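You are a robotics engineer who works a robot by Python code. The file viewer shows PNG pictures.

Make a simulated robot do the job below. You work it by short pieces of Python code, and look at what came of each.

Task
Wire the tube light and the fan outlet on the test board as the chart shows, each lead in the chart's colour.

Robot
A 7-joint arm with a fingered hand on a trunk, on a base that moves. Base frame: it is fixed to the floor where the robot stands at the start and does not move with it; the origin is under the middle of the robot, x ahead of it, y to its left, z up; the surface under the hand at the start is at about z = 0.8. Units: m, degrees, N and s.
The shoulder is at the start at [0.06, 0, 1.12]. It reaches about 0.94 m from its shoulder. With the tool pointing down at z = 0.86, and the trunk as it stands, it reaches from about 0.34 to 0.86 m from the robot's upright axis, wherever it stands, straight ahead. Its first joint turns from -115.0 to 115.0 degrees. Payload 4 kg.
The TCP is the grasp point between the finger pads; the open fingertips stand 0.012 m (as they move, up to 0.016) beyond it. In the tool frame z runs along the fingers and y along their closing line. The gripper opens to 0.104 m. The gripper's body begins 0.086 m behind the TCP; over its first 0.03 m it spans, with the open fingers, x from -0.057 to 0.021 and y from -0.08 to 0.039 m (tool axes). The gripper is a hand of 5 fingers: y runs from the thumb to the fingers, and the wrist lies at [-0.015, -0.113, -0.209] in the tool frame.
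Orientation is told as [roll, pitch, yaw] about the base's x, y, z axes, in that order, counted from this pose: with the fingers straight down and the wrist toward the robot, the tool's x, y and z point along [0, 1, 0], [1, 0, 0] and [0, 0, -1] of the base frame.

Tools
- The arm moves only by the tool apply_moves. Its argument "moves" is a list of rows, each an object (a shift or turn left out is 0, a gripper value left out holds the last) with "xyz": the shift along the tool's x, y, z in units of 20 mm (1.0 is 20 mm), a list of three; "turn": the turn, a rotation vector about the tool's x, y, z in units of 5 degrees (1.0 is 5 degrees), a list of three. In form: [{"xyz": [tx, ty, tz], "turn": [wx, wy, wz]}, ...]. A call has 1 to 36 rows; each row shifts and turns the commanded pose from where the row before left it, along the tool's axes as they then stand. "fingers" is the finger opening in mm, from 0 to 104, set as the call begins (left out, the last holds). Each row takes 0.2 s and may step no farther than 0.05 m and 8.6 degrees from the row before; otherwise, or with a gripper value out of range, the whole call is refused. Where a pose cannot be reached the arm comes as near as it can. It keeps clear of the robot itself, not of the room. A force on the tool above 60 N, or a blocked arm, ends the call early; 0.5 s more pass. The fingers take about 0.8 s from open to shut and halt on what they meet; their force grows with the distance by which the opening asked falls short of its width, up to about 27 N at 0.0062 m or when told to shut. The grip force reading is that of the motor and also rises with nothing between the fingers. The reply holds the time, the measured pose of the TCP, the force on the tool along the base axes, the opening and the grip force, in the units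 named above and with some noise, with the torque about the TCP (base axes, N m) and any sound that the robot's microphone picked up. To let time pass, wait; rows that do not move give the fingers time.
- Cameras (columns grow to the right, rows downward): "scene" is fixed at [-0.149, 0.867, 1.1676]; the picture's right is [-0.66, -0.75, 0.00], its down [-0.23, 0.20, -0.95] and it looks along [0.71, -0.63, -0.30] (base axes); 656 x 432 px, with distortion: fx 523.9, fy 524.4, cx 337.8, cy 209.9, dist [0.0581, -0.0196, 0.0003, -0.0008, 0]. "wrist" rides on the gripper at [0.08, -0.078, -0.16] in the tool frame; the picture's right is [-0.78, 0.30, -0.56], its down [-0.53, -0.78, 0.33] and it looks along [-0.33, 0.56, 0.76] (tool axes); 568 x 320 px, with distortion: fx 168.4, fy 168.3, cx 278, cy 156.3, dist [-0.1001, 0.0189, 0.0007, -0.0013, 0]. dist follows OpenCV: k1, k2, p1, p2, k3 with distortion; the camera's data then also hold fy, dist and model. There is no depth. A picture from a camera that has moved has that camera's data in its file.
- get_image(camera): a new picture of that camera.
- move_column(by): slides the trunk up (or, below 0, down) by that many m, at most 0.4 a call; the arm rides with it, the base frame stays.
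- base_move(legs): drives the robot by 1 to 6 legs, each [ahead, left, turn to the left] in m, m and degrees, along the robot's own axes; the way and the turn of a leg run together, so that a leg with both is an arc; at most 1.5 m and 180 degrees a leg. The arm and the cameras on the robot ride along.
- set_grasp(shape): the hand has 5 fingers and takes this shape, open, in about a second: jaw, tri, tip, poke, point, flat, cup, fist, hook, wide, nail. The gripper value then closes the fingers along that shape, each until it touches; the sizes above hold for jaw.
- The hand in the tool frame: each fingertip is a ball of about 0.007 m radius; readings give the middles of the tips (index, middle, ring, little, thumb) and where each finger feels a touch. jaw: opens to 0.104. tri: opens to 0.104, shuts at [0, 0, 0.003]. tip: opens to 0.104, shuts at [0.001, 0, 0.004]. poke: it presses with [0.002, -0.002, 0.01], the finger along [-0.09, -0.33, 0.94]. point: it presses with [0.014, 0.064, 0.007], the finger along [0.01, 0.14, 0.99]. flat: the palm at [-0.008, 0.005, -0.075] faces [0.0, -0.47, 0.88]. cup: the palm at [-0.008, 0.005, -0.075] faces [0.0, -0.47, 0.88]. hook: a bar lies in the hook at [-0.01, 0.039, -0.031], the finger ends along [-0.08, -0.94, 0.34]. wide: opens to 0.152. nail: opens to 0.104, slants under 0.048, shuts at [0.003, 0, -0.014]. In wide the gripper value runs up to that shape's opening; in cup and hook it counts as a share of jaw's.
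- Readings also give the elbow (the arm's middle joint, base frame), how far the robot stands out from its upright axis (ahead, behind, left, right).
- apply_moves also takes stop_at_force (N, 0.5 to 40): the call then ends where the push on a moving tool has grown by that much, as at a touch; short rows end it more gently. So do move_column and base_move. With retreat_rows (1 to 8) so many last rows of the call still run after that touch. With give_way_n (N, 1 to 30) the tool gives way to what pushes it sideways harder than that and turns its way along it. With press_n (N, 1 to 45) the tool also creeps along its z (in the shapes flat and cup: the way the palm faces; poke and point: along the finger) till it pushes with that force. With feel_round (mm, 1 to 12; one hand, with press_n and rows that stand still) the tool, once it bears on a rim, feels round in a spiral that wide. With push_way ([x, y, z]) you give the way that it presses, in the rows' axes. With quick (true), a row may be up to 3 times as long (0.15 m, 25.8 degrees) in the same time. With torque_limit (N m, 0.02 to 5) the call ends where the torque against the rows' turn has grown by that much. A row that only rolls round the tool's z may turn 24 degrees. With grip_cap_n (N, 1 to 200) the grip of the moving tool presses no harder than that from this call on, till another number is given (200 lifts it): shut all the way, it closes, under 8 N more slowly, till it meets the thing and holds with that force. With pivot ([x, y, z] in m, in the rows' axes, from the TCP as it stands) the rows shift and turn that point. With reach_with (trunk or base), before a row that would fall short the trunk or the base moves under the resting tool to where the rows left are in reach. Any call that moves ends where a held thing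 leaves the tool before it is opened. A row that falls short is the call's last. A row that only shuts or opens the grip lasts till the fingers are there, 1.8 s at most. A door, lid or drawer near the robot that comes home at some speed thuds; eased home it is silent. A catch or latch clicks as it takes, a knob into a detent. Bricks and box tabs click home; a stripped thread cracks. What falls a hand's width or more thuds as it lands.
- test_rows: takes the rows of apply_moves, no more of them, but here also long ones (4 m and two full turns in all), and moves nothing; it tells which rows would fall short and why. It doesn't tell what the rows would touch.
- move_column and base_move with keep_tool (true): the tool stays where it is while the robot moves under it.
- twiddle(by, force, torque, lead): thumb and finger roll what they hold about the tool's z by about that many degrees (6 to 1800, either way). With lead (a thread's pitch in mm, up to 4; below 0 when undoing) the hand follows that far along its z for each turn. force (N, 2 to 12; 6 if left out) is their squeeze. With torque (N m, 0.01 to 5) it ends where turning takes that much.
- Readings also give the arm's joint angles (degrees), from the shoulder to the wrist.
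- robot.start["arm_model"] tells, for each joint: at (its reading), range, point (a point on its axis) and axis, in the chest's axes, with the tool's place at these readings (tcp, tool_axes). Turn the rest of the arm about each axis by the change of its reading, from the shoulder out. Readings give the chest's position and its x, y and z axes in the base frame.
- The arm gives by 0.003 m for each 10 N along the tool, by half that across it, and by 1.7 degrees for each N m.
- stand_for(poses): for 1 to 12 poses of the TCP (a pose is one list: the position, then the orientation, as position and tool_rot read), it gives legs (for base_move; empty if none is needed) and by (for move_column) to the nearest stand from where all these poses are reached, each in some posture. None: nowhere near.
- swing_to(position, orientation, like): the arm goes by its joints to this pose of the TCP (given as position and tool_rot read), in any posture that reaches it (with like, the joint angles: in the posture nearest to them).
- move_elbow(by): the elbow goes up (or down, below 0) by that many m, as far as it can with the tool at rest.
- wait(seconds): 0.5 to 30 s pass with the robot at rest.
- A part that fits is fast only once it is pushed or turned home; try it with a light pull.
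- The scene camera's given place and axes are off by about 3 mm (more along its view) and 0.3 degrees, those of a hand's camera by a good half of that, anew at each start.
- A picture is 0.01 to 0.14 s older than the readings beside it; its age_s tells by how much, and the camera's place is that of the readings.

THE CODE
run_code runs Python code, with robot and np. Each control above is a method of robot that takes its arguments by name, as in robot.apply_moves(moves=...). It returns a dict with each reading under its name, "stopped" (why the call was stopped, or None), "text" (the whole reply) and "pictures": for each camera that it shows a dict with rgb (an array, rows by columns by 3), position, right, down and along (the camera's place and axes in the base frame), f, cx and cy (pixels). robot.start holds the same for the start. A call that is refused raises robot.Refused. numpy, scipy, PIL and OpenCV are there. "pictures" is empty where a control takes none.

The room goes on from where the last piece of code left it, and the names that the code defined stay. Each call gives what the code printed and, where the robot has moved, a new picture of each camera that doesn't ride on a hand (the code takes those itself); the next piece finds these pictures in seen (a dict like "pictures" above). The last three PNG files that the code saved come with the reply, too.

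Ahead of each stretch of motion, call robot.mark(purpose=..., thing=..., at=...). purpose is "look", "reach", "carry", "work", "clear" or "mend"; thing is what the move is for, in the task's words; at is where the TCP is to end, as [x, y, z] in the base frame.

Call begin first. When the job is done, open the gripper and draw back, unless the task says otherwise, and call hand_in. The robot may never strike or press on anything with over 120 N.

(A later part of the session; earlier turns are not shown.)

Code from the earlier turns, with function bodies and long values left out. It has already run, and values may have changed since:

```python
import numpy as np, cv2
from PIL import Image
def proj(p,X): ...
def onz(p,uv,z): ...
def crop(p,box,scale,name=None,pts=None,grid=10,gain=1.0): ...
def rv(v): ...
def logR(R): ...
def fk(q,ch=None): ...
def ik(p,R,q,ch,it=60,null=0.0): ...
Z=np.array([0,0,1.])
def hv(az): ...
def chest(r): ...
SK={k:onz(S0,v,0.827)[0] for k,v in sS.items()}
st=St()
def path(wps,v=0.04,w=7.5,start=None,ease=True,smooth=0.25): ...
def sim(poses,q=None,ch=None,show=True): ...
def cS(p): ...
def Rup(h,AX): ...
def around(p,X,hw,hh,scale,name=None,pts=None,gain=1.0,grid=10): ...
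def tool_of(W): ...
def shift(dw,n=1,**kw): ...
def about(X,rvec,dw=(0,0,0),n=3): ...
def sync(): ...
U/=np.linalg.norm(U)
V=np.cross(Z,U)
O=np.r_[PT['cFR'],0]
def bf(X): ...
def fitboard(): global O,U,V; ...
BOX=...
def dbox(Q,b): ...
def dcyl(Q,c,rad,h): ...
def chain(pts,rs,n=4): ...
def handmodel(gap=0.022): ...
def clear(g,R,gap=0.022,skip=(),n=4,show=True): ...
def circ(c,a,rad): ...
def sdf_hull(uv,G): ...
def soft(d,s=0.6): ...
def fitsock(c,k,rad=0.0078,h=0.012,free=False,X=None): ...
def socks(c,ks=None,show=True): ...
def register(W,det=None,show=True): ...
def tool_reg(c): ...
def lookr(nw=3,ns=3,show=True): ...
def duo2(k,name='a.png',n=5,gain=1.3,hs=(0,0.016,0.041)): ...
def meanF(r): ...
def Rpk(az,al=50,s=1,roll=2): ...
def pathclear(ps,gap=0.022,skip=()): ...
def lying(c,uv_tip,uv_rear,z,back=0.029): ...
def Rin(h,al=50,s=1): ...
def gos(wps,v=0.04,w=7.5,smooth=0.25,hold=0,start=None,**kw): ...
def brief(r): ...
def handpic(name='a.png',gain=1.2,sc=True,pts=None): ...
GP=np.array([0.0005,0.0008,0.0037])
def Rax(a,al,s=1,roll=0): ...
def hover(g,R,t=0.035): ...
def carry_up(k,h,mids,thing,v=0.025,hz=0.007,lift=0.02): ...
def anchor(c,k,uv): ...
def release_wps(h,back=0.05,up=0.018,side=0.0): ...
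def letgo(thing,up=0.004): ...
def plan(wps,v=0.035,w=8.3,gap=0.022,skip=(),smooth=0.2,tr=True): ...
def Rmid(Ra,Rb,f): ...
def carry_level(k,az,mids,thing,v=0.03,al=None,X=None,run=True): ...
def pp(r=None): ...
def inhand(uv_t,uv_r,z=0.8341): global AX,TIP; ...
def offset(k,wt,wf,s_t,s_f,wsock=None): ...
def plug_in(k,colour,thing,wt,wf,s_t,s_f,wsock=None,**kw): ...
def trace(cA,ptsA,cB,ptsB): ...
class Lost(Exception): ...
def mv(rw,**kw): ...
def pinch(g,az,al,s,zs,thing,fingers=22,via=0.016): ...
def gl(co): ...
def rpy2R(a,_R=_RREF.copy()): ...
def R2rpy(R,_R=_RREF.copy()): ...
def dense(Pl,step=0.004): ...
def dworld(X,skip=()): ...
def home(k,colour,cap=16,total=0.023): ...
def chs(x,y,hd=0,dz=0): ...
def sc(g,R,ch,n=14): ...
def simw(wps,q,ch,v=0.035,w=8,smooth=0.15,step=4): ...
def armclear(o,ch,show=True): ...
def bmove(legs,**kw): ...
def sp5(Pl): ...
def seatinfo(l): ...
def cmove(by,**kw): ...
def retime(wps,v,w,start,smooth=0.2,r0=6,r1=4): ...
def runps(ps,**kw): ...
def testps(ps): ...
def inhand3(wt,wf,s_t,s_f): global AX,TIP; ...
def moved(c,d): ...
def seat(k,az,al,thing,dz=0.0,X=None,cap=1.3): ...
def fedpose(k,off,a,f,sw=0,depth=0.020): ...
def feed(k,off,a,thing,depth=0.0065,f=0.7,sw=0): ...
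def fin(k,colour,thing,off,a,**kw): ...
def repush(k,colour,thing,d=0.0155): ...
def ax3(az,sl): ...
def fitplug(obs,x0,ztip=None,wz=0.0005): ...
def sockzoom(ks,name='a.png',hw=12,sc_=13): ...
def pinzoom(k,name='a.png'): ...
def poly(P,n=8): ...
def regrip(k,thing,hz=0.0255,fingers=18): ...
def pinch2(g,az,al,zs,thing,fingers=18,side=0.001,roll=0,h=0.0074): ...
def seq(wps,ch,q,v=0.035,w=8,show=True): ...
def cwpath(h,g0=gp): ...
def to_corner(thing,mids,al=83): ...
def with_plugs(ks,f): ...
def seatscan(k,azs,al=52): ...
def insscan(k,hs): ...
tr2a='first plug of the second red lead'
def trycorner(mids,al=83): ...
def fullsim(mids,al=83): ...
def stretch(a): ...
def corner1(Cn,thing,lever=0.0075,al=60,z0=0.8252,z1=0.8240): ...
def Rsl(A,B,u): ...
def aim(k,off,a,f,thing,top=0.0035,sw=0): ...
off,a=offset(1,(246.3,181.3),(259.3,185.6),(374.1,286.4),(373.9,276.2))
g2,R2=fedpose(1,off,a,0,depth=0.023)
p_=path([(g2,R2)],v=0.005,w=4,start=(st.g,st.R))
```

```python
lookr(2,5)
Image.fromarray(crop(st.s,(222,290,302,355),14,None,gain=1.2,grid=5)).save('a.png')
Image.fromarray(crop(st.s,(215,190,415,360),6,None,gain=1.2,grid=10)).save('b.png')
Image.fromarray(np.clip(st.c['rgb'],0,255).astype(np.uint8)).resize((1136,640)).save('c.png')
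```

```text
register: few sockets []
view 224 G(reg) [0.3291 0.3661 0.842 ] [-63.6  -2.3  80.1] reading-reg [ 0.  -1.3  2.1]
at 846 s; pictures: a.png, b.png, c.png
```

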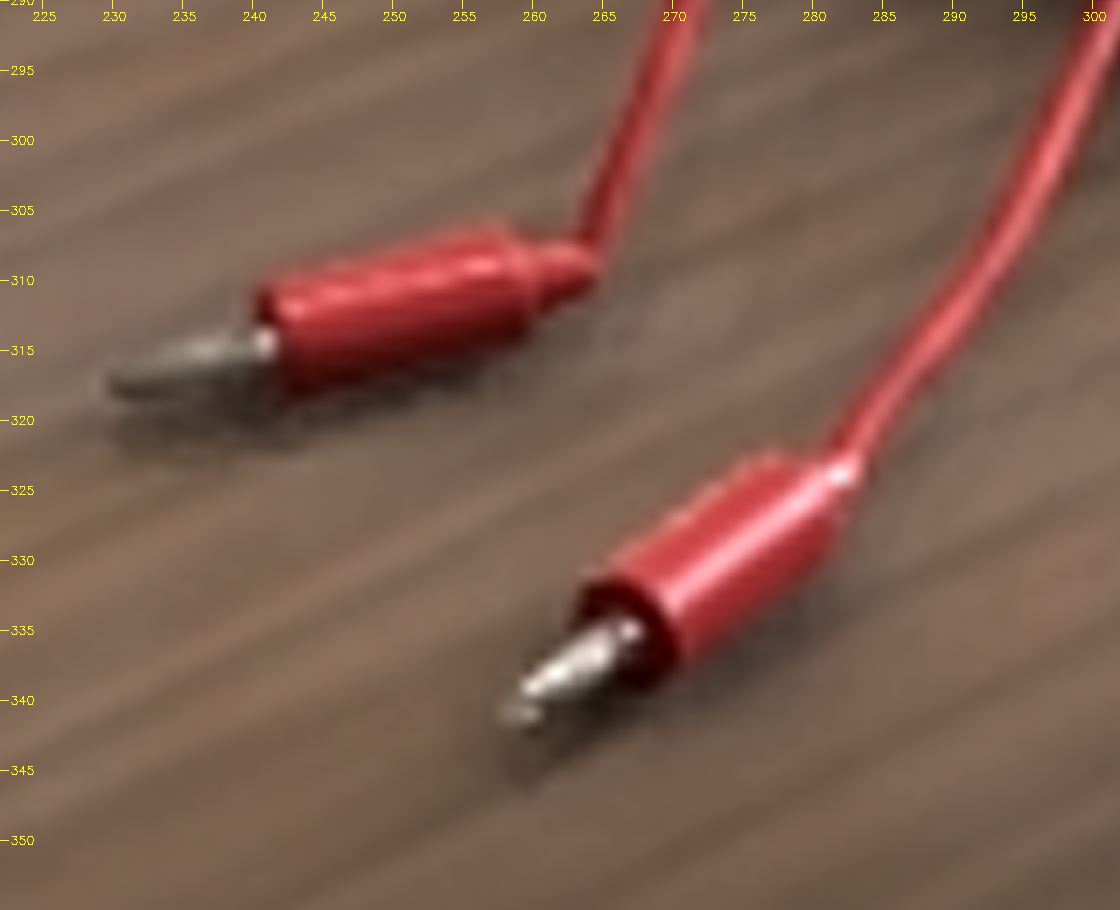

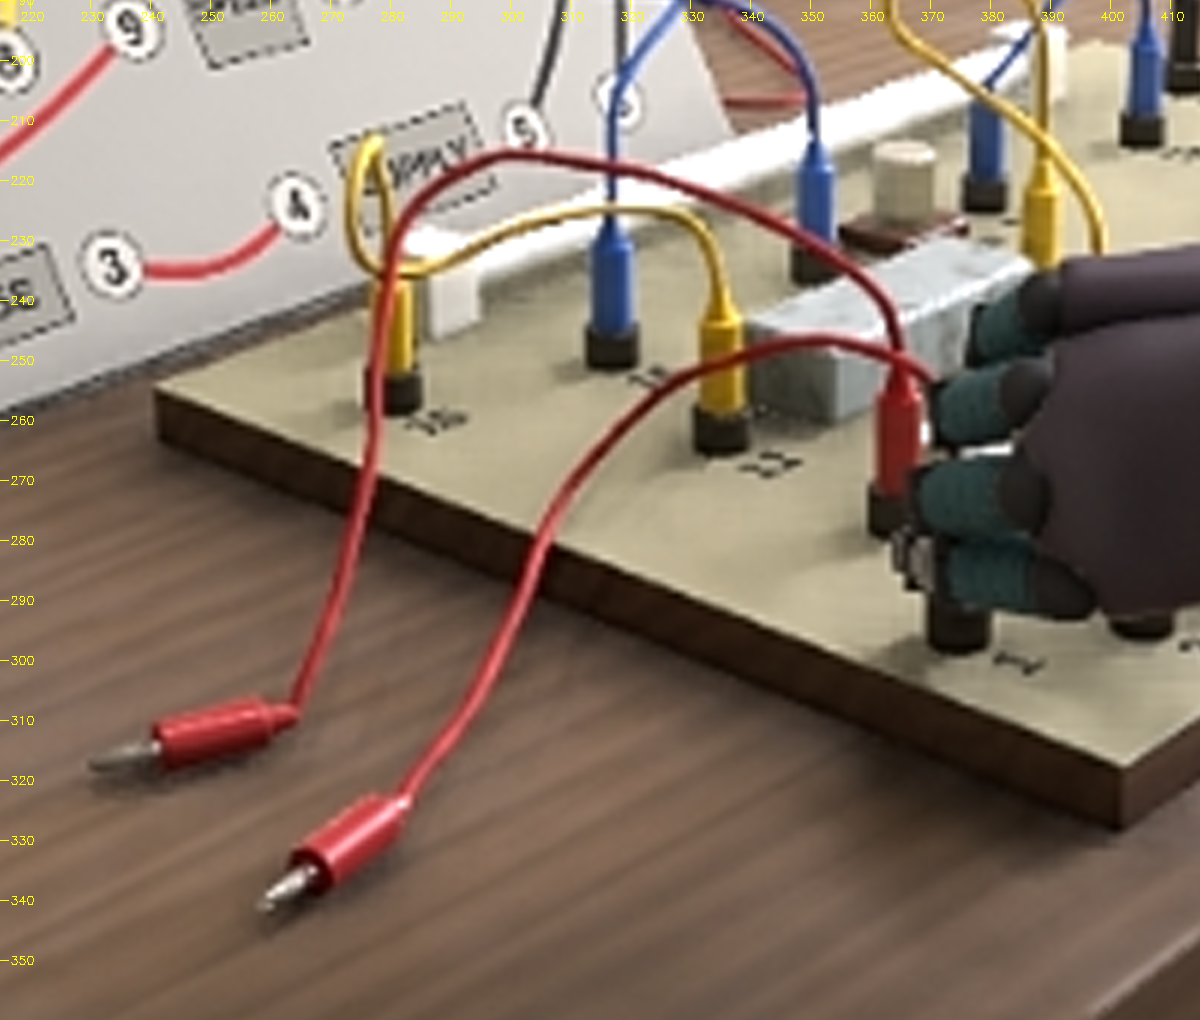

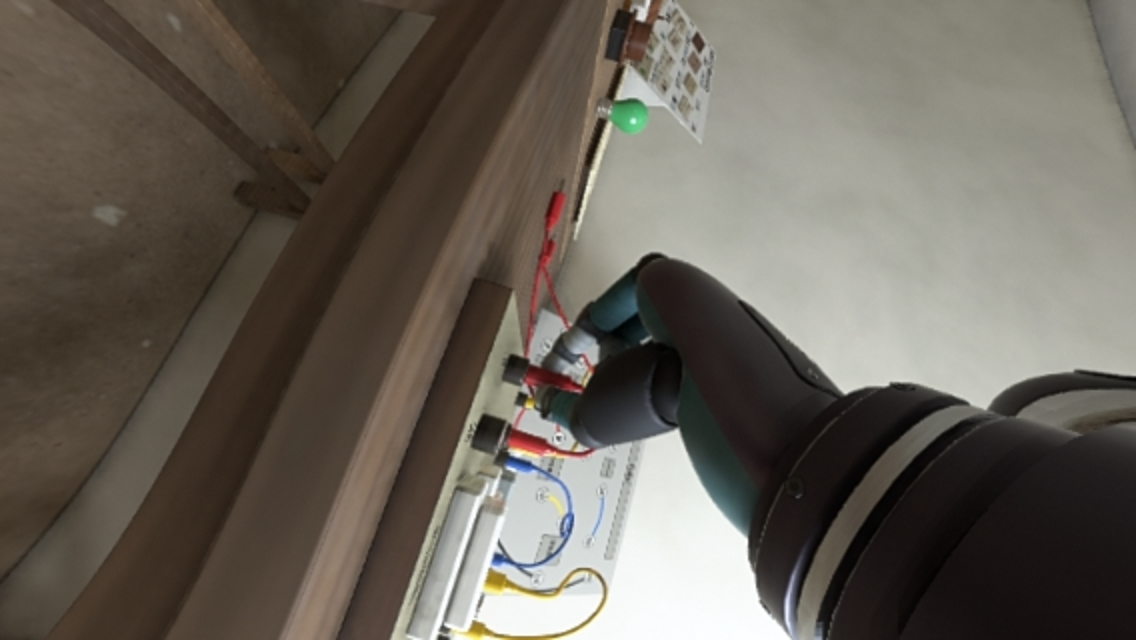

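```python
g,az=lying(st.s,(258.7,341),(279,326),0.8055,back=0.032)
for k in (1,2,3,4,7,8,9,10): print(k,SK[k],np.round([(SK[k]-O)@U,(SK[k]-O)@V],3))
def plugclear(k,az_):
    P=SK[k]+[0,0,0.006]+hv(az_)*np.array([0.032,0.024,0.016,0.008,-0.009,-0.019,-0.03])[:,None]; rad=np.array([2,2,6,6,6,3,2])/1000
    d=dworld(P,('s%d'%k,)); return sorted((round(float((v-rad).min()*1000),1),o) for o,v in d.items() if o not in ('board','table'))[0]
for k in (2,3,9,4):
    for az_ in range(60,361,20):
        print(k,az_,clear(SK[k]+[0,0,0.0056],Rpk(az_,52),0.008,skip=('s%d'%k,),show=False)[:2],'| al83',clear(SK[k]+[0,0,0.0075],Rpk(az_,83),0.008,skip=('s%d'%k,),show=False)[0],'| plug',plugclear(k,az_))
```

```text
az 107.7 len 42.9 pinch [0.3651 0.5143 0.8055]
1 [0.3279 0.3631 0.8281] [0.065 0.455]
2 [0.3027 0.3245 0.8281] [0.035 0.42 ]
3 [0.3161 0.2204 0.8281] [0.035 0.315]
4 [0.327  0.1361 0.8281] [0.035 0.23 ]
7 [0.3826 0.3298 0.8281] [0.115 0.415]
8 [0.3942 0.2405 0.8281] [0.115 0.325]
9 [0.4012 0.186  0.8281] [0.115 0.27 ]
10 [0.414  0.0868 0.8281] [0.115 0.17 ]
2 60 [(-3.5, 'curl', 'fuse'), (-2.6, 'index', 'fuse')] | al83 (3.7, 'index', 'fuse') | plug (1.2, 'fuse')
2 80 [(-3.4, 'curl', 'fuse'), (1.5, 'index', 'fuse')] | al83 (9.0, 'index', 'fuse') | plug (-7.9, 'fuse')
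2 100 [(-2.8, 'curl', 'fuse'), (3.8, 'thumb', 'fuse')] | al83 (10.9, 'tips', 'fuse') | plug (-7.9, 'fuse')
2 120 [(-0.0, 'thumb', 'fuse'), (1.3, 'curl', 'fuse')] | al83 (6.9, 'tips', 'fuse') | plug (-5.4, 'fuse')
2 140 [(-0.1, 'thumb', 'fuse'), (1.7, 'curl', 'switch')] | al83 (0.1, 'index', 'p1') | plug (3.0, 'fuse')
2 160 [(-4.8, 'curl', 'p7'), (-4.7, 'curl', 'r7')] | al83 (-5.9, 'curl', 'p1') | plug (8.4, 'fuse')
2 180 [(-11.6, 'curl', 'p1'), (-10.3, 'palm', 'r7')] | al83 (-4.9, 'curl', 'p1') | plug (12.8, 'fuse')
2 200 [(-8.2, 'palm', 'r7'), (-7.4, 'curl', 'p1')] | al83 (-6.5, 'curl', 'p1') | plug (10.5, 'fuse')
2 220 [(-11.7, 'curl', 'p1'), (1.3, 'wrist', 'r7')] | al83 (0.7, 'curl', 'p1') | plug (5.4, 'fuse')
2 240 [(-9.1, 'curl', 'p1'), (5.5, 'tips', 'fuse')] | al83 (2.3, 'curl', 'p1') | plug (-1.1, 'fuse')
2 260 [(3.2, 'curl', 'p1'), (4.0, 'thumb', 'p1')] | al83 (9.0, 'tips', 'fuse') | plug (-7.5, 'fuse')
2 280 [(-4.8, 'thumb', 'p1'), (12.2, 'tips', 'fuse')] | al83 (12.5, 'tips', 'fuse') | plug (-7.9, 'fuse')
2 300 [(-1.2, 'thumb', 'p1'), (8.8, 'tips', 'fuse')] | al83 (7.5, 'index', 'fuse') | plug (-4.7, 'fuse')
2 320 [(5.4, 'index', 'fuse'), (5.8, 'tips', 'fuse')] | al83 (2.8, 'index', 'fuse') | plug (0.7, 'fuse')
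2 340 [(-0.6, 'index', 'fuse'), (3.6, 'tips', 'fuse')] | al83 (0.7, 'index', 'fuse') | plug (6.6, 'fuse')
2 360 [(-3.2, 'index', 'fuse'), (2.4, 'tips', 'fuse')] | al83 (0.3, 'index', 'fuse') | plug (12.0, 'fuse')
3 60 [(5.5, 'tips', 'fuse'), (11.9, 'thumb', 'fuse')] | al83 (5.3, 'tips', 'fuse') | plug (-1.1, 'fuse')
3 80 [(9.3, 'tips', 'fuse'), (12.4, 'curl', 's4')] | al83 (9.0, 'tips', 'fuse') | plug (-7.5, 'fuse')
3 100 [(12.2, 'tips', 'fuse'), (18.6, 'curl', 's4')] | al83 (12.5, 'tips', 'fuse') | plug (-7.9, 'fuse')
3 120 [(8.8, 'tips', 'fuse'), (12.3, 'index', 'fuse')] | al83 (7.5, 'index', 'fuse') | plug (-4.7, 'fuse')
3 140 [(5.4, 'index', 'fuse'), (5.8, 'tips', 'fuse')] | al83 (2.8, 'index', 'fuse') | plug (0.7, 'fuse')
3 160 [(-0.6, 'index', 'fuse'), (1.0, 'curl', 'p8')] | al83 (0.7, 'index', 'fuse') | plug (6.6, 'fuse')
3 180 [(-13.3, 'curl', 'p8'), (-12.2, 'palm', 'y812')] | al83 (0.3, 'index', 'fuse') | plug (12.0, 'fuse')
3 200 [(-9.5, 'palm', 'y812'), (-8.5, 'wrist', 'y812')] | al83 (0.3, 'index', 'fuse') | plug (12.0, 'fuse')
3 220 [(-12.6, 'wrist', 'y812'), (-3.5, 'index', 'fuse')] | al83 (1.0, 'index', 'fuse') | plug (6.8, 'fuse')
3 240 [(-3.5, 'curl', 'fuse'), (-2.6, 'index', 'fuse')] | al83 (3.7, 'index', 'fuse') | plug (1.2, 'fuse')
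3 260 [(-3.4, 'curl', 'fuse'), (1.5, 'index', 'fuse')] | al83 (9.0, 'index', 'fuse') | plug (-7.9, 'fuse')
3 280 [(-2.8, 'curl', 'fuse'), (3.8, 'thumb', 'fuse')] | al83 (10.9, 'tips', 'fuse') | plug (-7.9, 'fuse')
3 300 [(-0.0, 'thumb', 'fuse'), (1.3, 'curl', 'fuse')] | al83 (6.9, 'tips', 'fuse') | plug (-5.4, 'fuse')
3 320 [(-0.1, 'thumb', 'fuse'), (3.4, 'tips', 'fuse')] | al83 (3.6, 'tips', 'fuse') | plug (3.0, 'fuse')
3 340 [(-0.1, 'thumb', 'fuse'), (1.2, 'tips', 'fuse')] | al83 (1.3, 'tips', 'fuse') | plug (8.4, 'fuse')
3 360 [(-0.1, 'thumb', 'fuse'), (0.2, 'tips', 'fuse')] | al83 (0.3, 'tips', 'fuse') | plug (12.8, 'fuse')
9 60 [(-4.5, 'curl', 'knob'), (7.5, 'curl', 'speed')] | al83 (11.9, 'tips', 'speed') | plug (3.3, 'speed')
9 80 [(-3.9, 'curl', 'knob'), (-2.6, 'curl', 'p10')] | al83 (14.8, 'tips', 'speed') | plug (3.1, 'speed')
9 100 [(-3.5, 'curl', 'knob'), (6.4, 'palm', 'p10')] | al83 (15.3, 'index', 'y812') | plug (3.1, 'speed')
9 120 [(3.2, 'curl', 'knob'), (8.0, 'curl', 'p12')] | al83 (9.5, 'curl', 'y812') | plug (3.1, 'speed')
9 140 [(-4.1, 'curl', 'y812'), (-2.7, 'curl', 'p12')] | al83 (2.8, 'curl', 'y812') | plug (3.9, 'speed')
9 160 [(-10.5, 'curl', 'p12'), (-7.6, 'palm', 'y812')] | al83 (-6.9, 'curl', 'y812') | plug (10.9, 'speed')
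9 180 [(-22.9, 'wrist', 'cord1819'), (-10.8, 'curl', 'p12')] | al83 (-12.0, 'palm', 'y812') | plug (18.4, 'speed')
9 200 [(-12.9, 'palm', 'y812'), (-11.3, 'wrist', 'cord1819')] | al83 (-8.3, 'palm', 'y812') | plug (16.1, 'speed')
9 220 [(-15.0, 'thumb', 'y812'), (-14.0, 'palm', 'y812')] | al83 (-6.5, 'curl', 'y812') | plug (8.1, 'speed')
9 240 [(-20.7, 'palm', 'y812'), (-12.7, 'wrist', 'y812')] | al83 (-5.8, 'curl', 'y812') | plug (3.1, 'speed')
9 260 [(-6.9, 'thumb', 'y812'), (-5.2, 'curl', 'p8')] | al83 (-1.9, 'curl', 'y812') | plug (3.1, 'speed')
9 280 [(-9.7, 'curl', 'p8'), (-6.4, 'thumb', 'y812')] | al83 (4.3, 'curl', 'y812') | plug (3.1, 'speed')
9 300 [(-6.0, 'thumb', 'y812'), (2.5, 'curl', 'p8')] | al83 (14.8, 'tips', 'speed') | plug (3.1, 'speed')
9 320 [(0.2, 'thumb', 'y812'), (2.0, 'thumb', 'p8')] | al83 (11.9, 'tips', 'speed') | plug (3.3, 'speed')
9 340 [(6.3, 'thumb', 'p8'), (9.0, 'tips', 'speed')] | al83 (9.7, 'tips', 'speed') | plug (10.7, 'speed')
9 360 [(7.9, 'tips', 'speed'), (8.8, 'index', 'speed')] | al83 (8.6, 'tips', 'speed') | plug (17.5, 'speed')
4 60 [(-4.5, 'curl', 'supply'), (-0.0, 'index', 'supply')] | al83 (6.3, 'index', 'supply') | plug (-1.8, 'supply')
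4 80 [(-4.5, 'curl', 'supply'), (4.2, 'index', 'supply')] | al83 (11.8, 'index', 'supply') | plug (-6.6, 'supply')
4 100 [(-3.8, 'curl', 'supply'), (4.8, 'thumb', 'supply')] | al83 (14.9, 'tips', 'supply') | plug (-8.0, 'supply')
4 120 [(-2.0, 'curl', 'supply'), (0.3, 'thumb', 'supply')] | al83 (10.2, 'thumb', 'supply') | plug (-5.7, 'supply')
4 140 [(-5.2, 'curl', 'p10'), (-1.4, 'curl', 'y1013')] | al83 (6.9, 'thumb', 'supply') | plug (0.3, 'supply')
4 160 [(-3.7, 'curl', 'knob'), (-1.1, 'thumb', 'supply')] | al83 (5.3, 'tips', 'supply') | plug (10.8, 'supply')
4 180 [(-1.0, 'thumb', 'supply'), (1.2, 'curl', 'knob')] | al83 (4.3, 'tips', 'supply') | plug (16.8, 'supply')
4 200 [(0.8, 'thumb', 'supply'), (4.7, 'tips', 'supply')] | al83 (4.6, 'tips', 'supply') | plug (14.5, 'supply')
4 220 [(6.0, 'thumb', 'supply'), (6.5, 'tips', 'supply')] | al83 (6.4, 'tips', 'supply') | plug (8.4, 'supply')
4 240 [(-11.2, 'wrist', 'y812'), (9.5, 'tips', 'supply')] | al83 (9.3, 'tips', 'supply') | plug (-1.6, 'supply')
4 260 [(6.4, 'wrist', 'y812'), (12.4, 'curl', 's3')] | al83 (13.0, 'tips', 'supply') | plug (-8.5, 'supply')
4 280 [(16.2, 'tips', 'supply'), (18.6, 'curl', 's3')] | al83 (16.5, 'tips', 'supply') | plug (-8.9, 'supply')
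4 300 [(12.8, 'tips', 'supply'), (15.3, 'index', 'supply')] | al83 (10.3, 'index', 'supply') | plug (-7.5, 'supply')
4 320 [(8.4, 'index', 'supply'), (9.8, 'tips', 'supply')] | al83 (5.2, 'index', 'supply') | plug (0.7, 'supply')
4 340 [(2.6, 'index', 'supply'), (7.6, 'tips', 'supply')] | al83 (1.9, 'index', 'supply') | plug (10.6, 'supply')
4 360 [(-1.3, 'index', 'supply'), (6.4, 'tips', 'supply')] | al83 (0.6, 'index', 'supply') | plug (16.0, 'supply')
at 846 s; pictures: none, as the robot has not moved
```

```python
Xf=SK[3]+V*0.03
best=[]
for i,v in enumerate(st.views):
    c=v.get('c')
    if c is None: continue
    d=Xf-np.array(c['position']); uv=proj(c,Xf)[0]; al_=d@np.array(c['along'])/np.linalg.norm(d)
    if al_>0.55 and 20<uv[0]<548 and 20<uv[1]<300: best.append((round(float(np.linalg.norm(d)),3),i,np.round(uv),round(float(-d[2]/np.linalg.norm(d)),2)))
best.sort(key=lambda x:x[0]); print(best[:25])
def boxpts(b):
    u0,u1,v0,v1,z0,z1=BOX[b]; return np.array([np.r_[(O+U*u+V*v)[:2],0.816+z] for u in (u0,u1) for v in (v0,v1) for z in (z0,z1)])
S0=st.views[207]['S'] if 'S' in st.views[207] else None
print(st.views[207].keys())
```

```text
[(0.126, 200, array([226., 285.]), 0.16), (0.128, 199, array([204., 278.]), 0.27), (0.132, 197, array([197., 277.]), 0.3), (0.133, 198, array([193., 274.]), 0.32), (0.135, 195, array([185., 269.]), 0.42), (0.135, 196, array([185., 269.]), 0.42), (0.147, 194, array([174., 251.]), 0.52), (0.165, 132, array([170., 261.]), 0.85), (0.173, 131, array([273., 114.]), 0.24), (0.181, 130, array([248., 109.]), 0.4), (0.186, 134, array([206., 289.]), 0.72), (0.19, 222, array([194., 298.]), 0.19), (0.194, 165, array([203., 289.]), 0.92), (0.197, 136, array([218., 298.]), 0.94), (0.197, 137, array([218., 298.]), 0.94), (0.198, 135, array([218.,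 297.]), 0.94), (0.199, 156, array([216., 292.]), 0.66), (0.2, 166, array([212., 289.]), 0.93), (0.2, 221, array([198., 292.]), 0.37), (0.201, 145, array([211., 291.]), 0.93), (0.201, 146, array([211., 291.]), 0.93), (0.202, 144, array([206., 283.]), 0.98), (0.208, 113, array([221., 298.]), 0.67), (0.237, 104, array([227., 124.]), 0.81), (0.237, 123, array([217., 128.]), 0.83)]
dict_keys(['W', 'S', 'r', 'c'])
at 846 s; pictures: none, as the robot has not moved
```

```python
ims=[]
for i in (132,195,199,144):
    c=st.views[i]['c']; ims.append(around(c,Xf+[0,0,0.002],45,35,8,pts=boxpts('fuse'),gain=0.9))
Image.fromarray(np.vstack([np.hstack(ims[:2]),np.hstack(ims[2:])])).save('a.png')
sv=cS(st.views[207]['S']); Image.fromarray(around(sv,Xf,40,26,14,pts=boxpts('fuse'),gain=0.9)).save('b.png')
```

```text
at 846 s; pictures: a.png, b.png
```

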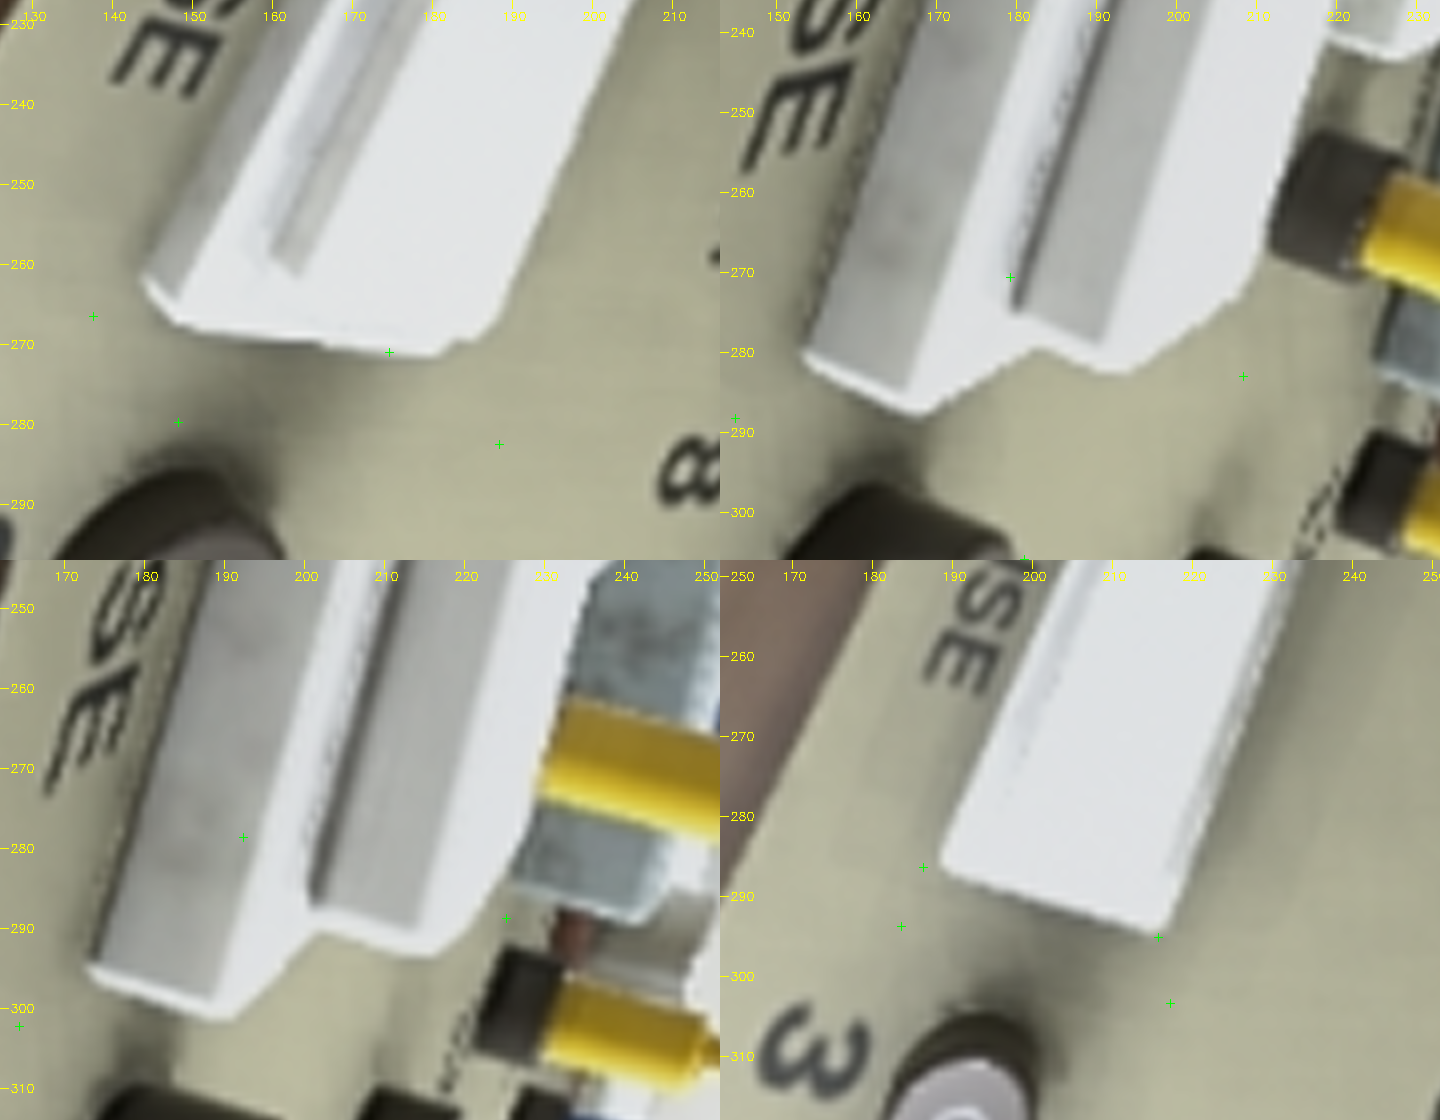

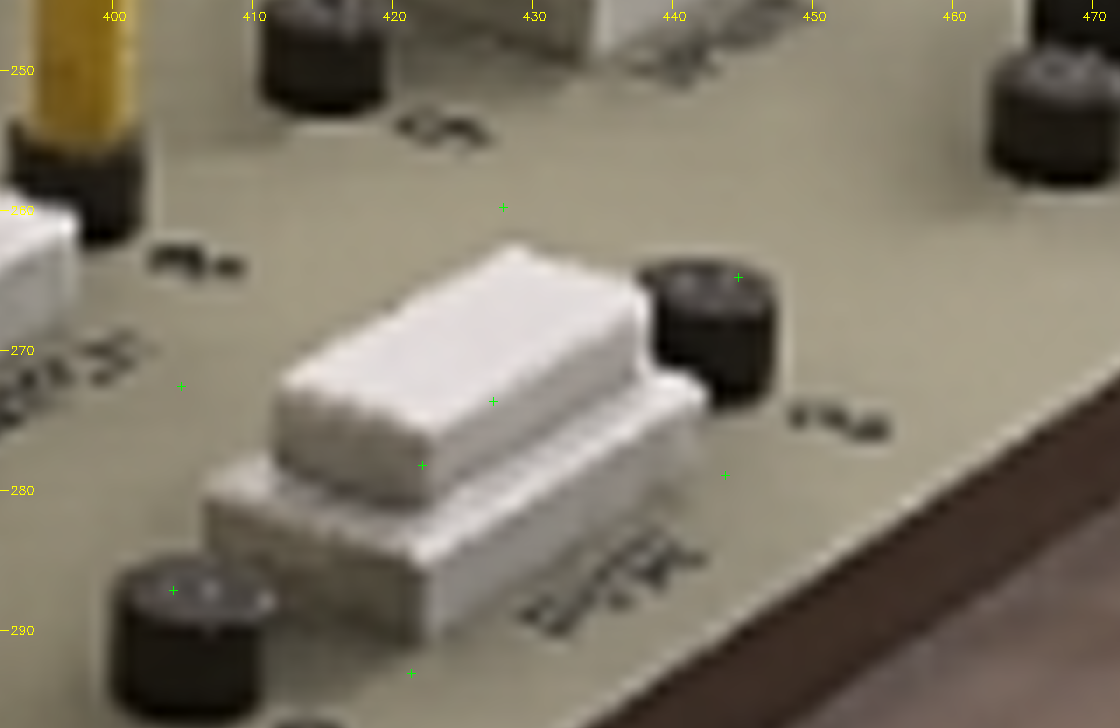

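```python
uvz=lambda P: np.round(np.c_[(P-O)@U,(P-O)@V],4)
print('top',uvz(onz(sv,[(428.7,262.3),(438.3,265.8),(422.7,276),(411.5,272.3)],0.840)))
print('base top',uvz(onz(sv,[(442.7,273.3),(422.3,285),(406.3,280)],0.828)),'bottom',uvz(onz(sv,[(422.3,291.3)],0.816)))
BOX['fuse']=(0.02,0.05,0.339,0.396,0,0.0125); BOX['fusetop']=(0.024,0.046,0.3425,0.3925,0,0.0245)
for az_ in (110,120,130,140,150):
    k=3; print(k,az_,clear(SK[k]+[0,0,0.0056],Rpk(az_,52),0.008,skip=('s%d'%k,),show=False)[:3],'| al83',clear(SK[k]+[0,0,0.0075],Rpk(az_,83),0.008,skip=('s%d'%k,),show=False)[0],'| plug',plugclear(k,az_))
def insscan2(k,hs,al=56,gap=0.012):
    A_=np.array([np.sin(np.radians(al)),0,np.cos(np.radians(al))])
    for h in hs: print('  ins',k,h,clear(SK[k]+[0,0,0.014],Rup(h,A_),gap,skip=('s%d'%k,),show=False)[:3])
insscan2(9,range(150,231,10))
with_plugs([9],lambda:insscan2(2,list(range(110,171,10))+list(range(190,251,10))))
```

```text
top [[0.0438 0.343 ]
 [0.0254 0.345 ]
 [0.0235 0.3929]
 [0.0432 0.3927]]
base top [[0.0191 0.3412]
 [0.0206 0.3975]
 [0.0479 0.3987]] bottom [[0.0221 0.3941]]
3 110 [(14.9, 'tips', 'fuse'), (18.0, 'tips', 'fusetop'), (20.5, 'curl', 'board')] | al83 (15.6, 'tips', 'fuse') | plug (-5.7, 'fusetop')
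3 120 [(13.2, 'tips', 'fuse'), (16.3, 'tips', 'fusetop'), (20.3, 'curl', 'speed')] | al83 (14.0, 'tips', 'fuse') | plug (-0.7, 'fusetop')
3 130 [(11.7, 'tips', 'fuse'), (14.7, 'tips', 'fusetop'), (17.0, 'index', 'fusetop')] | al83 (11.8, 'index', 'fusetop') | plug (4.1, 'fuse')
3 140 [(10.3, 'tips', 'fuse'), (13.3, 'tips', 'fusetop'), (13.5, 'index', 'fusetop')] | al83 (8.9, 'index', 'fusetop') | plug (6.6, 'fuse')
3 150 [(9.1, 'tips', 'fuse'), (10.0, 'index', 'fusetop'), (11.7, 'curl', 'p8')] | al83 (6.5, 'index', 'fusetop') | plug (9.4, 'fuse')
  ins 9 150 [(-4.5, 'index', 'p8'), (0.2, 'index', 'y812'), (0.7, 'curl', 'p8')]
  ins 9 160 [(-0.4, 'curl', 'p8'), (2.7, 'index', 'p8'), (2.9, 'curl', 'y812')]
  ins 9 170 [(3.1, 'curl', 'p8'), (6.9, 'curl', 'y812'), (10.3, 'tips', 'speed')]
  ins 9 180 [(9.1, 'curl', 'p8'), (10.0, 'tips', 'speed'), (12.2, 'thumb', 'knob')]
  ins 9 190 [(9.2, 'thumb', 'knob'), (9.9, 'tips', 'speed'), (15.0, 'thumb', 'speed')]
  ins 9 200 [(7.6, 'thumb', 'knob'), (10.1, 'tips', 'speed'), (15.0, 'thumb', 'speed')]
  ins 9 210 [(6.7, 'thumb', 'knob'), (10.5, 'tips', 'speed'), (15.0, 'thumb', 'speed')]
  ins 9 220 [(6.5, 'thumb', 'knob'), (10.9, 'cam', 'p5'), (11.2, 'tips', 'speed')]
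  ins 9 230 [(-6.4, 'cam', 'p6'), (-3.3, 'cam', 'k6'), (6.3, 'cam', 'p5')]
  ins 2 110 [(-7.8, 'index', 'p1'), (-6.1, 'curl', 'p1'), (16.4, 'index', 's1')]
  ins 2 120 [(-6.3, 'curl', 'p1'), (-1.4, 'index', 'p1'), (14.7, 'tips', 'fusetop')]
  ins 2 130 [(-2.7, 'curl', 'p1'), (5.3, 'index', 'p1'), (12.5, 'tips', 'fusetop')]
  ins 2 140 [(4.4, 'curl', 'p1'), (10.5, 'index', 'p1'), (10.5, 'tips', 'fusetop')]
  ins 2 150 [(8.9, 'tips', 'fusetop'), (11.6, 'curl', 'p1'), (11.6, 'tips', 'fuse')]
  ins 2 160 [(7.6, 'tips', 'fusetop'), (10.7, 'tips', 'fuse'), (13.7, 'thumb', 'fusetop')]
  ins 2 170 [(6.6, 'tips', 'fusetop'), (9.9, 'thumb', 'fusetop'), (10.1, 'tips', 'fuse')]
  ins 2 190 [(4.2, 'thumb', 'fusetop'), (5.9, 'tips', 'fusetop'), (9.7, 'tips', 'fuse')]
  ins 2 200 [(3.6, 'thumb', 'fusetop'), (6.2, 'tips', 'fusetop'), (9.8, 'tips', 'fuse')]
  ins 2 210 [(3.5, 'thumb', 'fusetop'), (6.9, 'tips', 'fusetop'), (10.3, 'tips', 'fuse')]
  ins 2 220 [(3.5, 'thumb', 'fusetop'), (7.9, 'tips', 'fusetop'), (10.9, 'tips', 'fuse')]
  ins 2 230 [(3.5, 'thumb', 'fusetop'), (9.3, 'tips', 'fusetop'), (11.9, 'tips', 'fuse')]
  ins 2 240 [(3.6, 'thumb', 'fusetop'), (11.0, 'tips', 'fusetop'), (13.1, 'tips', 'fuse')]
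  ins 2 250 [(4.3, 'thumb', 'fusetop'), (7.0, 'cam', 'supply'), (13.1, 'tips', 'fusetop')]
at 846 s; pictures: none, as the robot has not moved
```

```python
tr2b='second plug of the second red lead'
g,az=lying(st.s,(258.7,341),(279,326),0.8055,back=0.032)
Rh=Rpk(az,85,1,0); gh=hover(g+[0,0,.002],Rh,0.035); print(gh)
g0=st.g+[0,0,0.004]; R0=st.R
wps=[(g0+hv(170)*0.025+[0,0,0.008],R0),(np.array([0.285,0.40,0.875]),Rmid(R0,Rh,0.2)),(np.array([0.29,0.47,0.875]),Rmid(R0,Rh,0.65)),(gh+[-0.012,0,0.012],Rmid(R0,Rh,0.97)),(gh,Rh)]
ps=retime(wps,0.025,7,(g0,R0),smooth=0.1,r0=3,r1=3); o=sim(ps); print(np.round(o[:,5]),np.abs(np.diff(o[:,:7],axis=0)).max()); pathclear(ps[2:],0.03); testps(ps)
```

```text
az 107.7 len 42.9 pinch [0.3651 0.5143 0.8055]
[0.3506 0.5216 0.8385]
sim n 17 end [ 27. 114.  54. 109.  13. -62. -81.   0.] min [ -17.  106.   -6.  109.  -32. -110.  -97.    0.] max [ 27. 114.  54. 125.  13. -62. -75.   0.]
[-110. -107. -104. -101.  -98.  -95.  -92.  -89.  -87.  -84.  -81.  -77.  -73.  -69.  -66.  -63.  -62.] 13.649073117219004
path clearance [(18.9, 'tips', 'p1', 0), (28.7, 'tips', 'p1', 1), (38.3, 'tips', 'p1', 2)]
every row is in reach
at 846 s; pictures: scene
```

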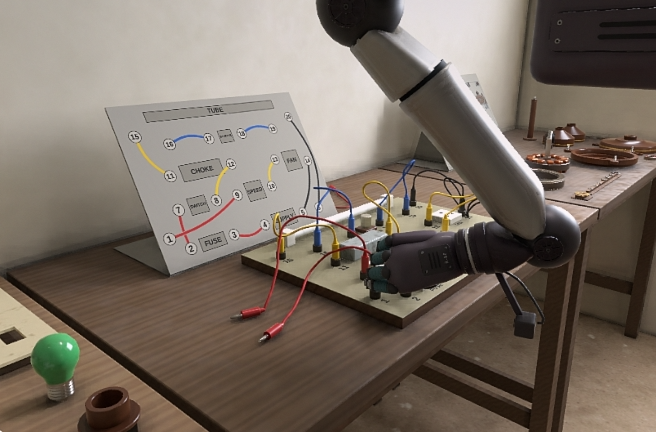

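```python
robot.mark(purpose='clear',thing=tr2a,at=[float(x) for x in wps[0][0]])
mv(shift([0,0,0.005],1),fingers=18)
st.g=g0
robot.mark(purpose='reach',thing=tr2b,at=[float(x) for x in gh])
runps(ps); lookr(4,4)
a=around(st.c,g,45,32,10,gain=1.2); b=around(st.s,g,32,32,10,gain=1.2)
Image.fromarray(np.hstack([a,b])).save('a.png')
Image.fromarray(np.clip(st.c['rgb'],0,255).astype(np.uint8)).resize((1136,640)).save('c.png')
```

```text
t 847.2 G [0.3313 0.3652 0.844 ] F [0.1 0.3 0. ] grip 0.1 d 34.2  q [-25, 108, -9, 112, -6, -111, -66]   
t 851.0 G [0.3515 0.52   0.835 ] F [ 0.3 -1.1  0.1] grip 0.0 d 32.8  q [1, 90, 33, 108, 16, -52, -40]   
register: few sockets []
view 225 G(reg) [0.3519 0.5197 0.8351] [ 4.7  0.5 17.8] reading-reg [-0.4  0.3 -0. ]
at 851 s; pictures: scene, a.png, c.png
```

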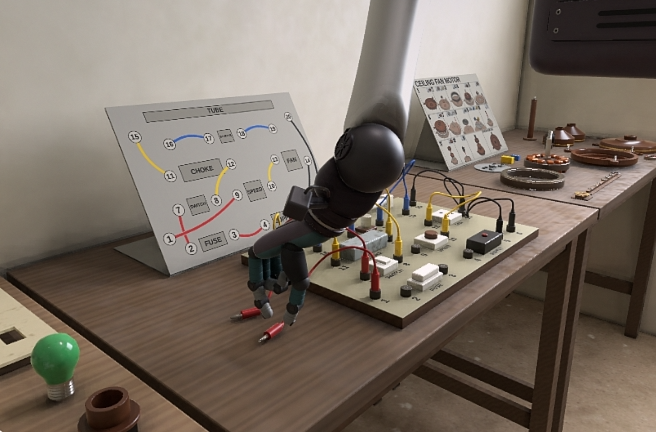

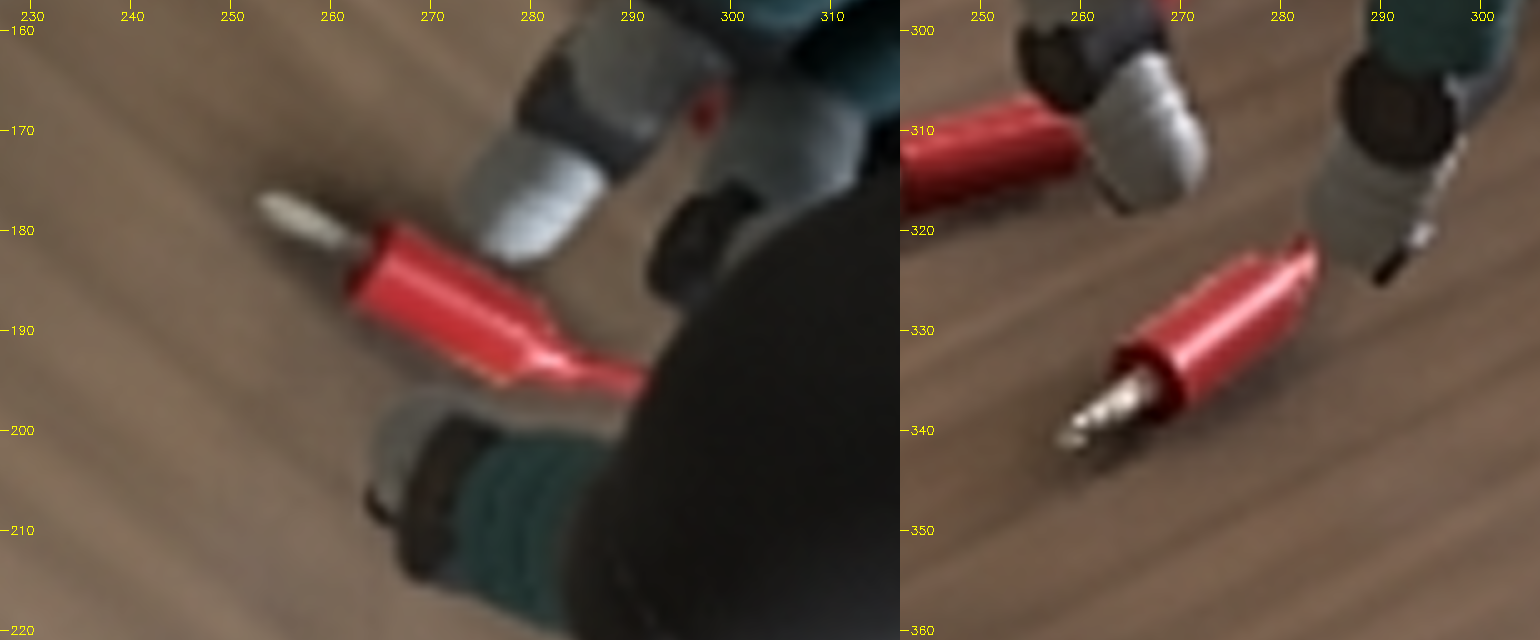

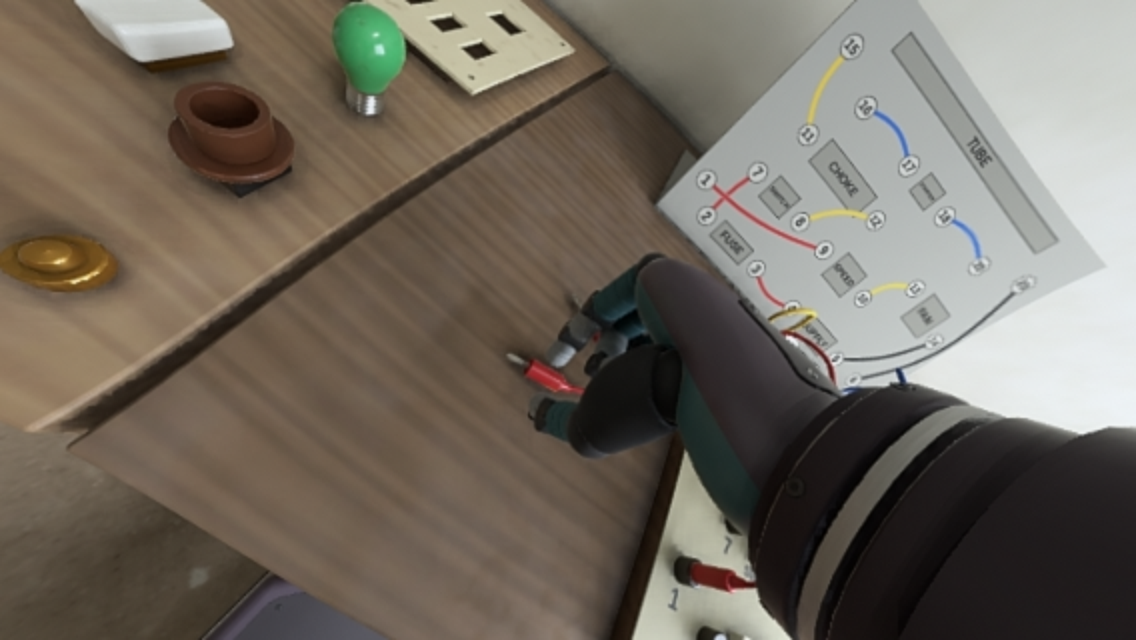

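```python
g,az=lying(st.c,(253.2,177),(279.5,191.3),0.8055,back=0.032)
T,A=fitplug([(st.c,(253.2,177),0),(st.c,(279.5,191.3),0.041),(st.s,(258.7,341),0),(st.s,(279,326),0.041)],np.r_[g+hv(az)*0.032,az,0]); print(T-A*0.032)
r=pinch2(g,az,85,0.7993,tr2b,fingers=18,side=0.0005,h=0.0070)
lookr(4,3); handpic(); print(st.r['fingertips'],st.r['touch'])
```

```text
az 107.9 len 41.8 pinch [0.3677 0.5129 0.8055]
tip [0.3594 0.5431 0.8024] az 105.9 slope 2.7 sd [0.5 0.3 0.6 0.8 0.9] res [ 0.2  0.2 -0.3  0.3 -0.   0.  -0.4 -0.2]
[0.3681 0.5124 0.8039]
t 852.2 G [0.3665 0.5145 0.8089] F [-1.3  0.1  0.8] grip 0.1 d 32.8 touch T q [2, 94, 31, 102, 12, -50, -39]   
t 853.3 G [0.3667 0.514  0.809 ] F [-0.6 -0.4  3. ] grip 4.9 d 22.9 touch IT q [2, 94, 31, 102, 12, -50, -39]   
853.3 touch dz [np.float64(-0.7), np.float64(-3.4)] d 22.9 gap 0.0065 F 3.0 grip 4.9 Gz 0.809
pp [ 0.0011 -0.0009  0.0037]
register: few sockets []
view 226 G(reg) [0.368  0.5145 0.8082] [ 5.3 -0.  17.6] reading-reg [-1.3 -0.5  0.8]
[[0.002, 0.0102, 0.0044], [-0.0095, -0.0043, -0.0487], [-0.0248, -0.0062, -0.0567], [-0.0362, -0.0086, -0.0629], [0.0003, -0.0127, 0.003]] [[0.0003, 0.0045, 0.0049], None, None, None, [-0.0001, -0.0082, 0.0064]]
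at 853 s; pictures: scene, a.png
```

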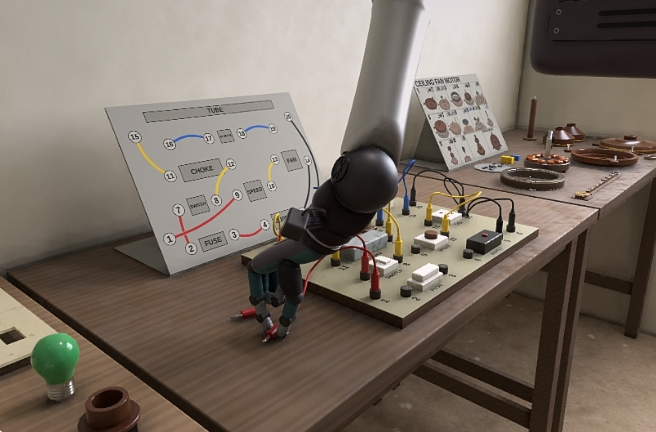

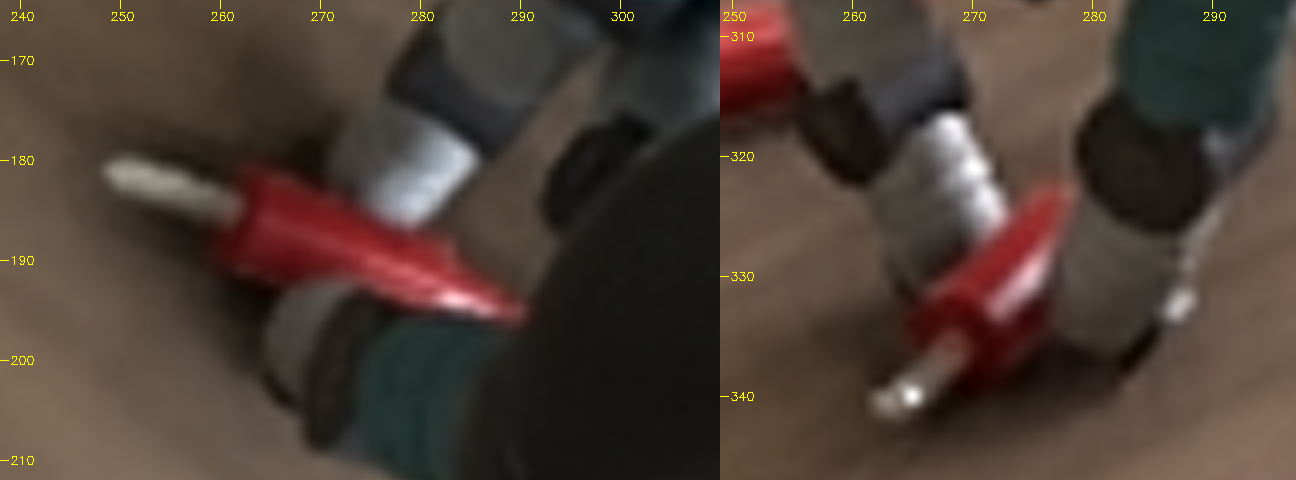

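```python
mids=[((0.325,0.50,0.868),116),((0.255,0.43,0.885),128),((0.245,0.32,0.885),138),((0.29,0.24,0.872),138)]
wps=carry_level(3,138,mids,tr2b,v=0.028,run=False)
ps=path(wps,v=0.028,w=8,start=(st.g,st.R),smooth=0.12); o=sim(ps); print(np.round(o[:,5]),np.round(o[:,3]),np.abs(np.diff(o[:,:7],axis=0)).max()); testps(ps)
```

```text
sim n 17 end [ 58.  83.  25. 109. -97.  -9.  -3.   0.] min [  2.  76.  14. 104. -97. -50. -44.   0.] max [ 61.  91.  32. 130.  14.  -6.  -3.   0.]
path clearance [(10.4, 'tips', 's3', 15), (15.2, 'tips', 'fusetop', 14), (21.1, 'tips', 'fusetop', 13)]
sim n 17 end [ 58.  83.  25. 109. -97.  -9.  -3.   0.] min [  2.  76.  14. 104. -97. -50. -44.   0.] max [ 61.  91.  32. 130.  14.  -6.  -3.   0.]
[-50. -49. -49. -48. -49. -49. -49. -47. -44. -40. -35. -30. -25. -19. -12.  -6.  -9.] [104. 109. 113. 118. 122. 125. 128. 130. 130. 130. 129. 126. 123. 120. 116. 111. 109.] 22.008763514051182
every row is in reach
at 853 s; pictures: scene
```

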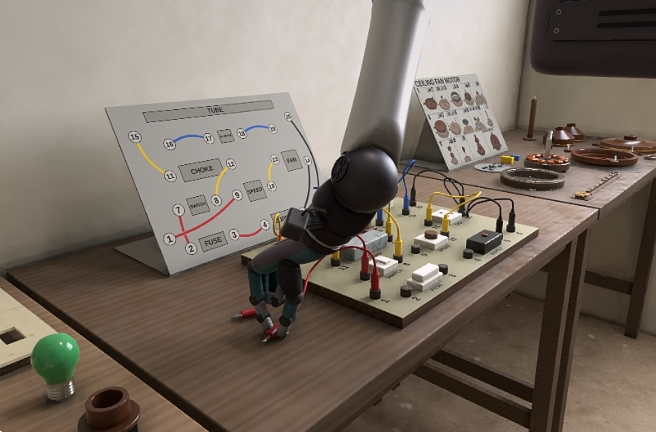

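```python
ch=chest(st.r)
for q0 in ([-15,85,12,102,10,-48,-20],[-25,85,0,102,10,-48,-10]):
    q,e=ik(st.g-st.R@GP,st.R,q0,ch,it=60); P_=fk(q,ch)[2]; print(np.round(q),e,'elbow',np.round(P_[3],3))
    o=sim(ps,q=q); print(np.round(o[:,5]),np.abs(np.diff(o[:,:7],axis=0)).max())
print(st.r['elbow'],np.round(fk(np.array(st.r['joint angles']),ch)[2][3],3))
```

```text
[-14.  86.  17. 102.  11. -46. -16.] 1.528322842935864e-05 elbow [0.345 0.364 1.35 ]
sim n 17 end [ 23.  77.  -7. 109. -75. -44.   3.   0.] min [-14.  73.  -7. 104. -75. -53. -20.   0.] max [ 23.  84.  17. 130.  11. -44.   3.   0.]
[-46. -46. -46. -47. -49. -51. -53. -53. -52. -51. -50. -49. -47. -45. -45. -44. -44.] 8.286024075110014
[-23.  84.   9. 102.   9. -44.  -3.] 0.00010373261035326132 elbow [0.327 0.416 1.363]
sim n 17 end [ 11.  80. -19. 109. -70. -56.   8.   0.] min [-23.  74. -19. 104. -70. -59.  -8.   0.] max [ 11.  82.   9. 130.   9. -44.   8.   0.]
[-44. -44. -45. -46. -49. -53. -56. -57. -58. -59. -59. -59. -58. -57. -57. -56. -56.] 7.619031319988228
[0.3546, 0.2679, 1.3091] [0.355 0.267 1.307]
at 853 s; pictures: none, as the robot has not moved
```

```python
robot.mark(purpose='carry',thing=tr2b+' to socket 3, to seat it',at=[float(SK[3][0]),float(SK[3][1]),0.846])
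r=robot.move_elbow(by=0.04); st.r=r; st.log.append({k:v for k,v in r.items() if k!='pictures'}); brief(r); seatinfo(r); print(r['elbow'])
lookr(3,0)
d=r['fingertips'][0][1]-r['fingertips'][4][1]
if 0.019<d<0.026:
    carry_level(3,138,mids,tr2b,v=0.028); lookr(4,3); seatinfo(st.r); print(pp())
    a=around(st.c,st.g,45,32,10,gain=1.1,pts=np.array([SK[3]])); b=around(st.s,st.g,32,32,10,gain=1.2,pts=np.array([SK[3]]))
    Image.fromarray(np.hstack([a,b])).save('a.png')
```

```text
t 854.2 G [0.367  0.5146 0.8093] F [0.7 0.3 3. ] grip 5.2 d 22.6 touch IT q [-5, 92, 24, 100, 10, -48, -28]   
854.2 touch dz [np.float64(-1.0), np.float64(-1.8)] d 22.6 gap 0.0033 F 3.0 grip 5.2 Gz 0.8093
[0.3534, 0.3116, 1.3304]
register: few sockets []
view 227 G(reg) [0.3681 0.5151 0.8074] [ 5.4 -0.2 17.7] reading-reg [-1.1 -0.5  1.9]
sim n 17 end [ 37.  79.   5. 107. -81. -31.  -2.   0.] min [ -5.  76.   5. 102. -81. -51. -32.   0.] max [ 37.  90.  25. 128.  11. -31.  -2.   0.]
path clearance [(10.4, 'tips', 's3', 15), (15.2, 'tips', 'fusetop', 14), (21.1, 'tips', 'fusetop', 13)]
t 855.5 G [0.3662 0.5133 0.8195] F [-0.2  0.6  0. ] grip 5.1 d 22.6 touch IT q [-5, 90, 24, 102, 11, -48, -29]   
t 860.0 G [0.3164 0.221  0.8471] F [-0.2 -0.3  0.1] grip 5.5 d 20.0 touch IT q [38, 78, 6, 108, -82, -29, -2]   
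reg n 2 rot [-0.05 -0.07  0.01] mm [-1.   0.4 -0.3] med res 0.07
view 228 G(reg) [0.3158 0.2212 0.8463] [ 5.2  2.3 48.3] reading-reg [ 0.6 -0.2  0.8]
860.0 touch dz [np.float64(-0.2), np.float64(-2.3)] d 20.0 gap 0.0032 F 0.1 grip 5.5 Gz 0.8471
[-0.0001 -0.0013  0.0038]
at 860 s; pictures: scene, a.png
```

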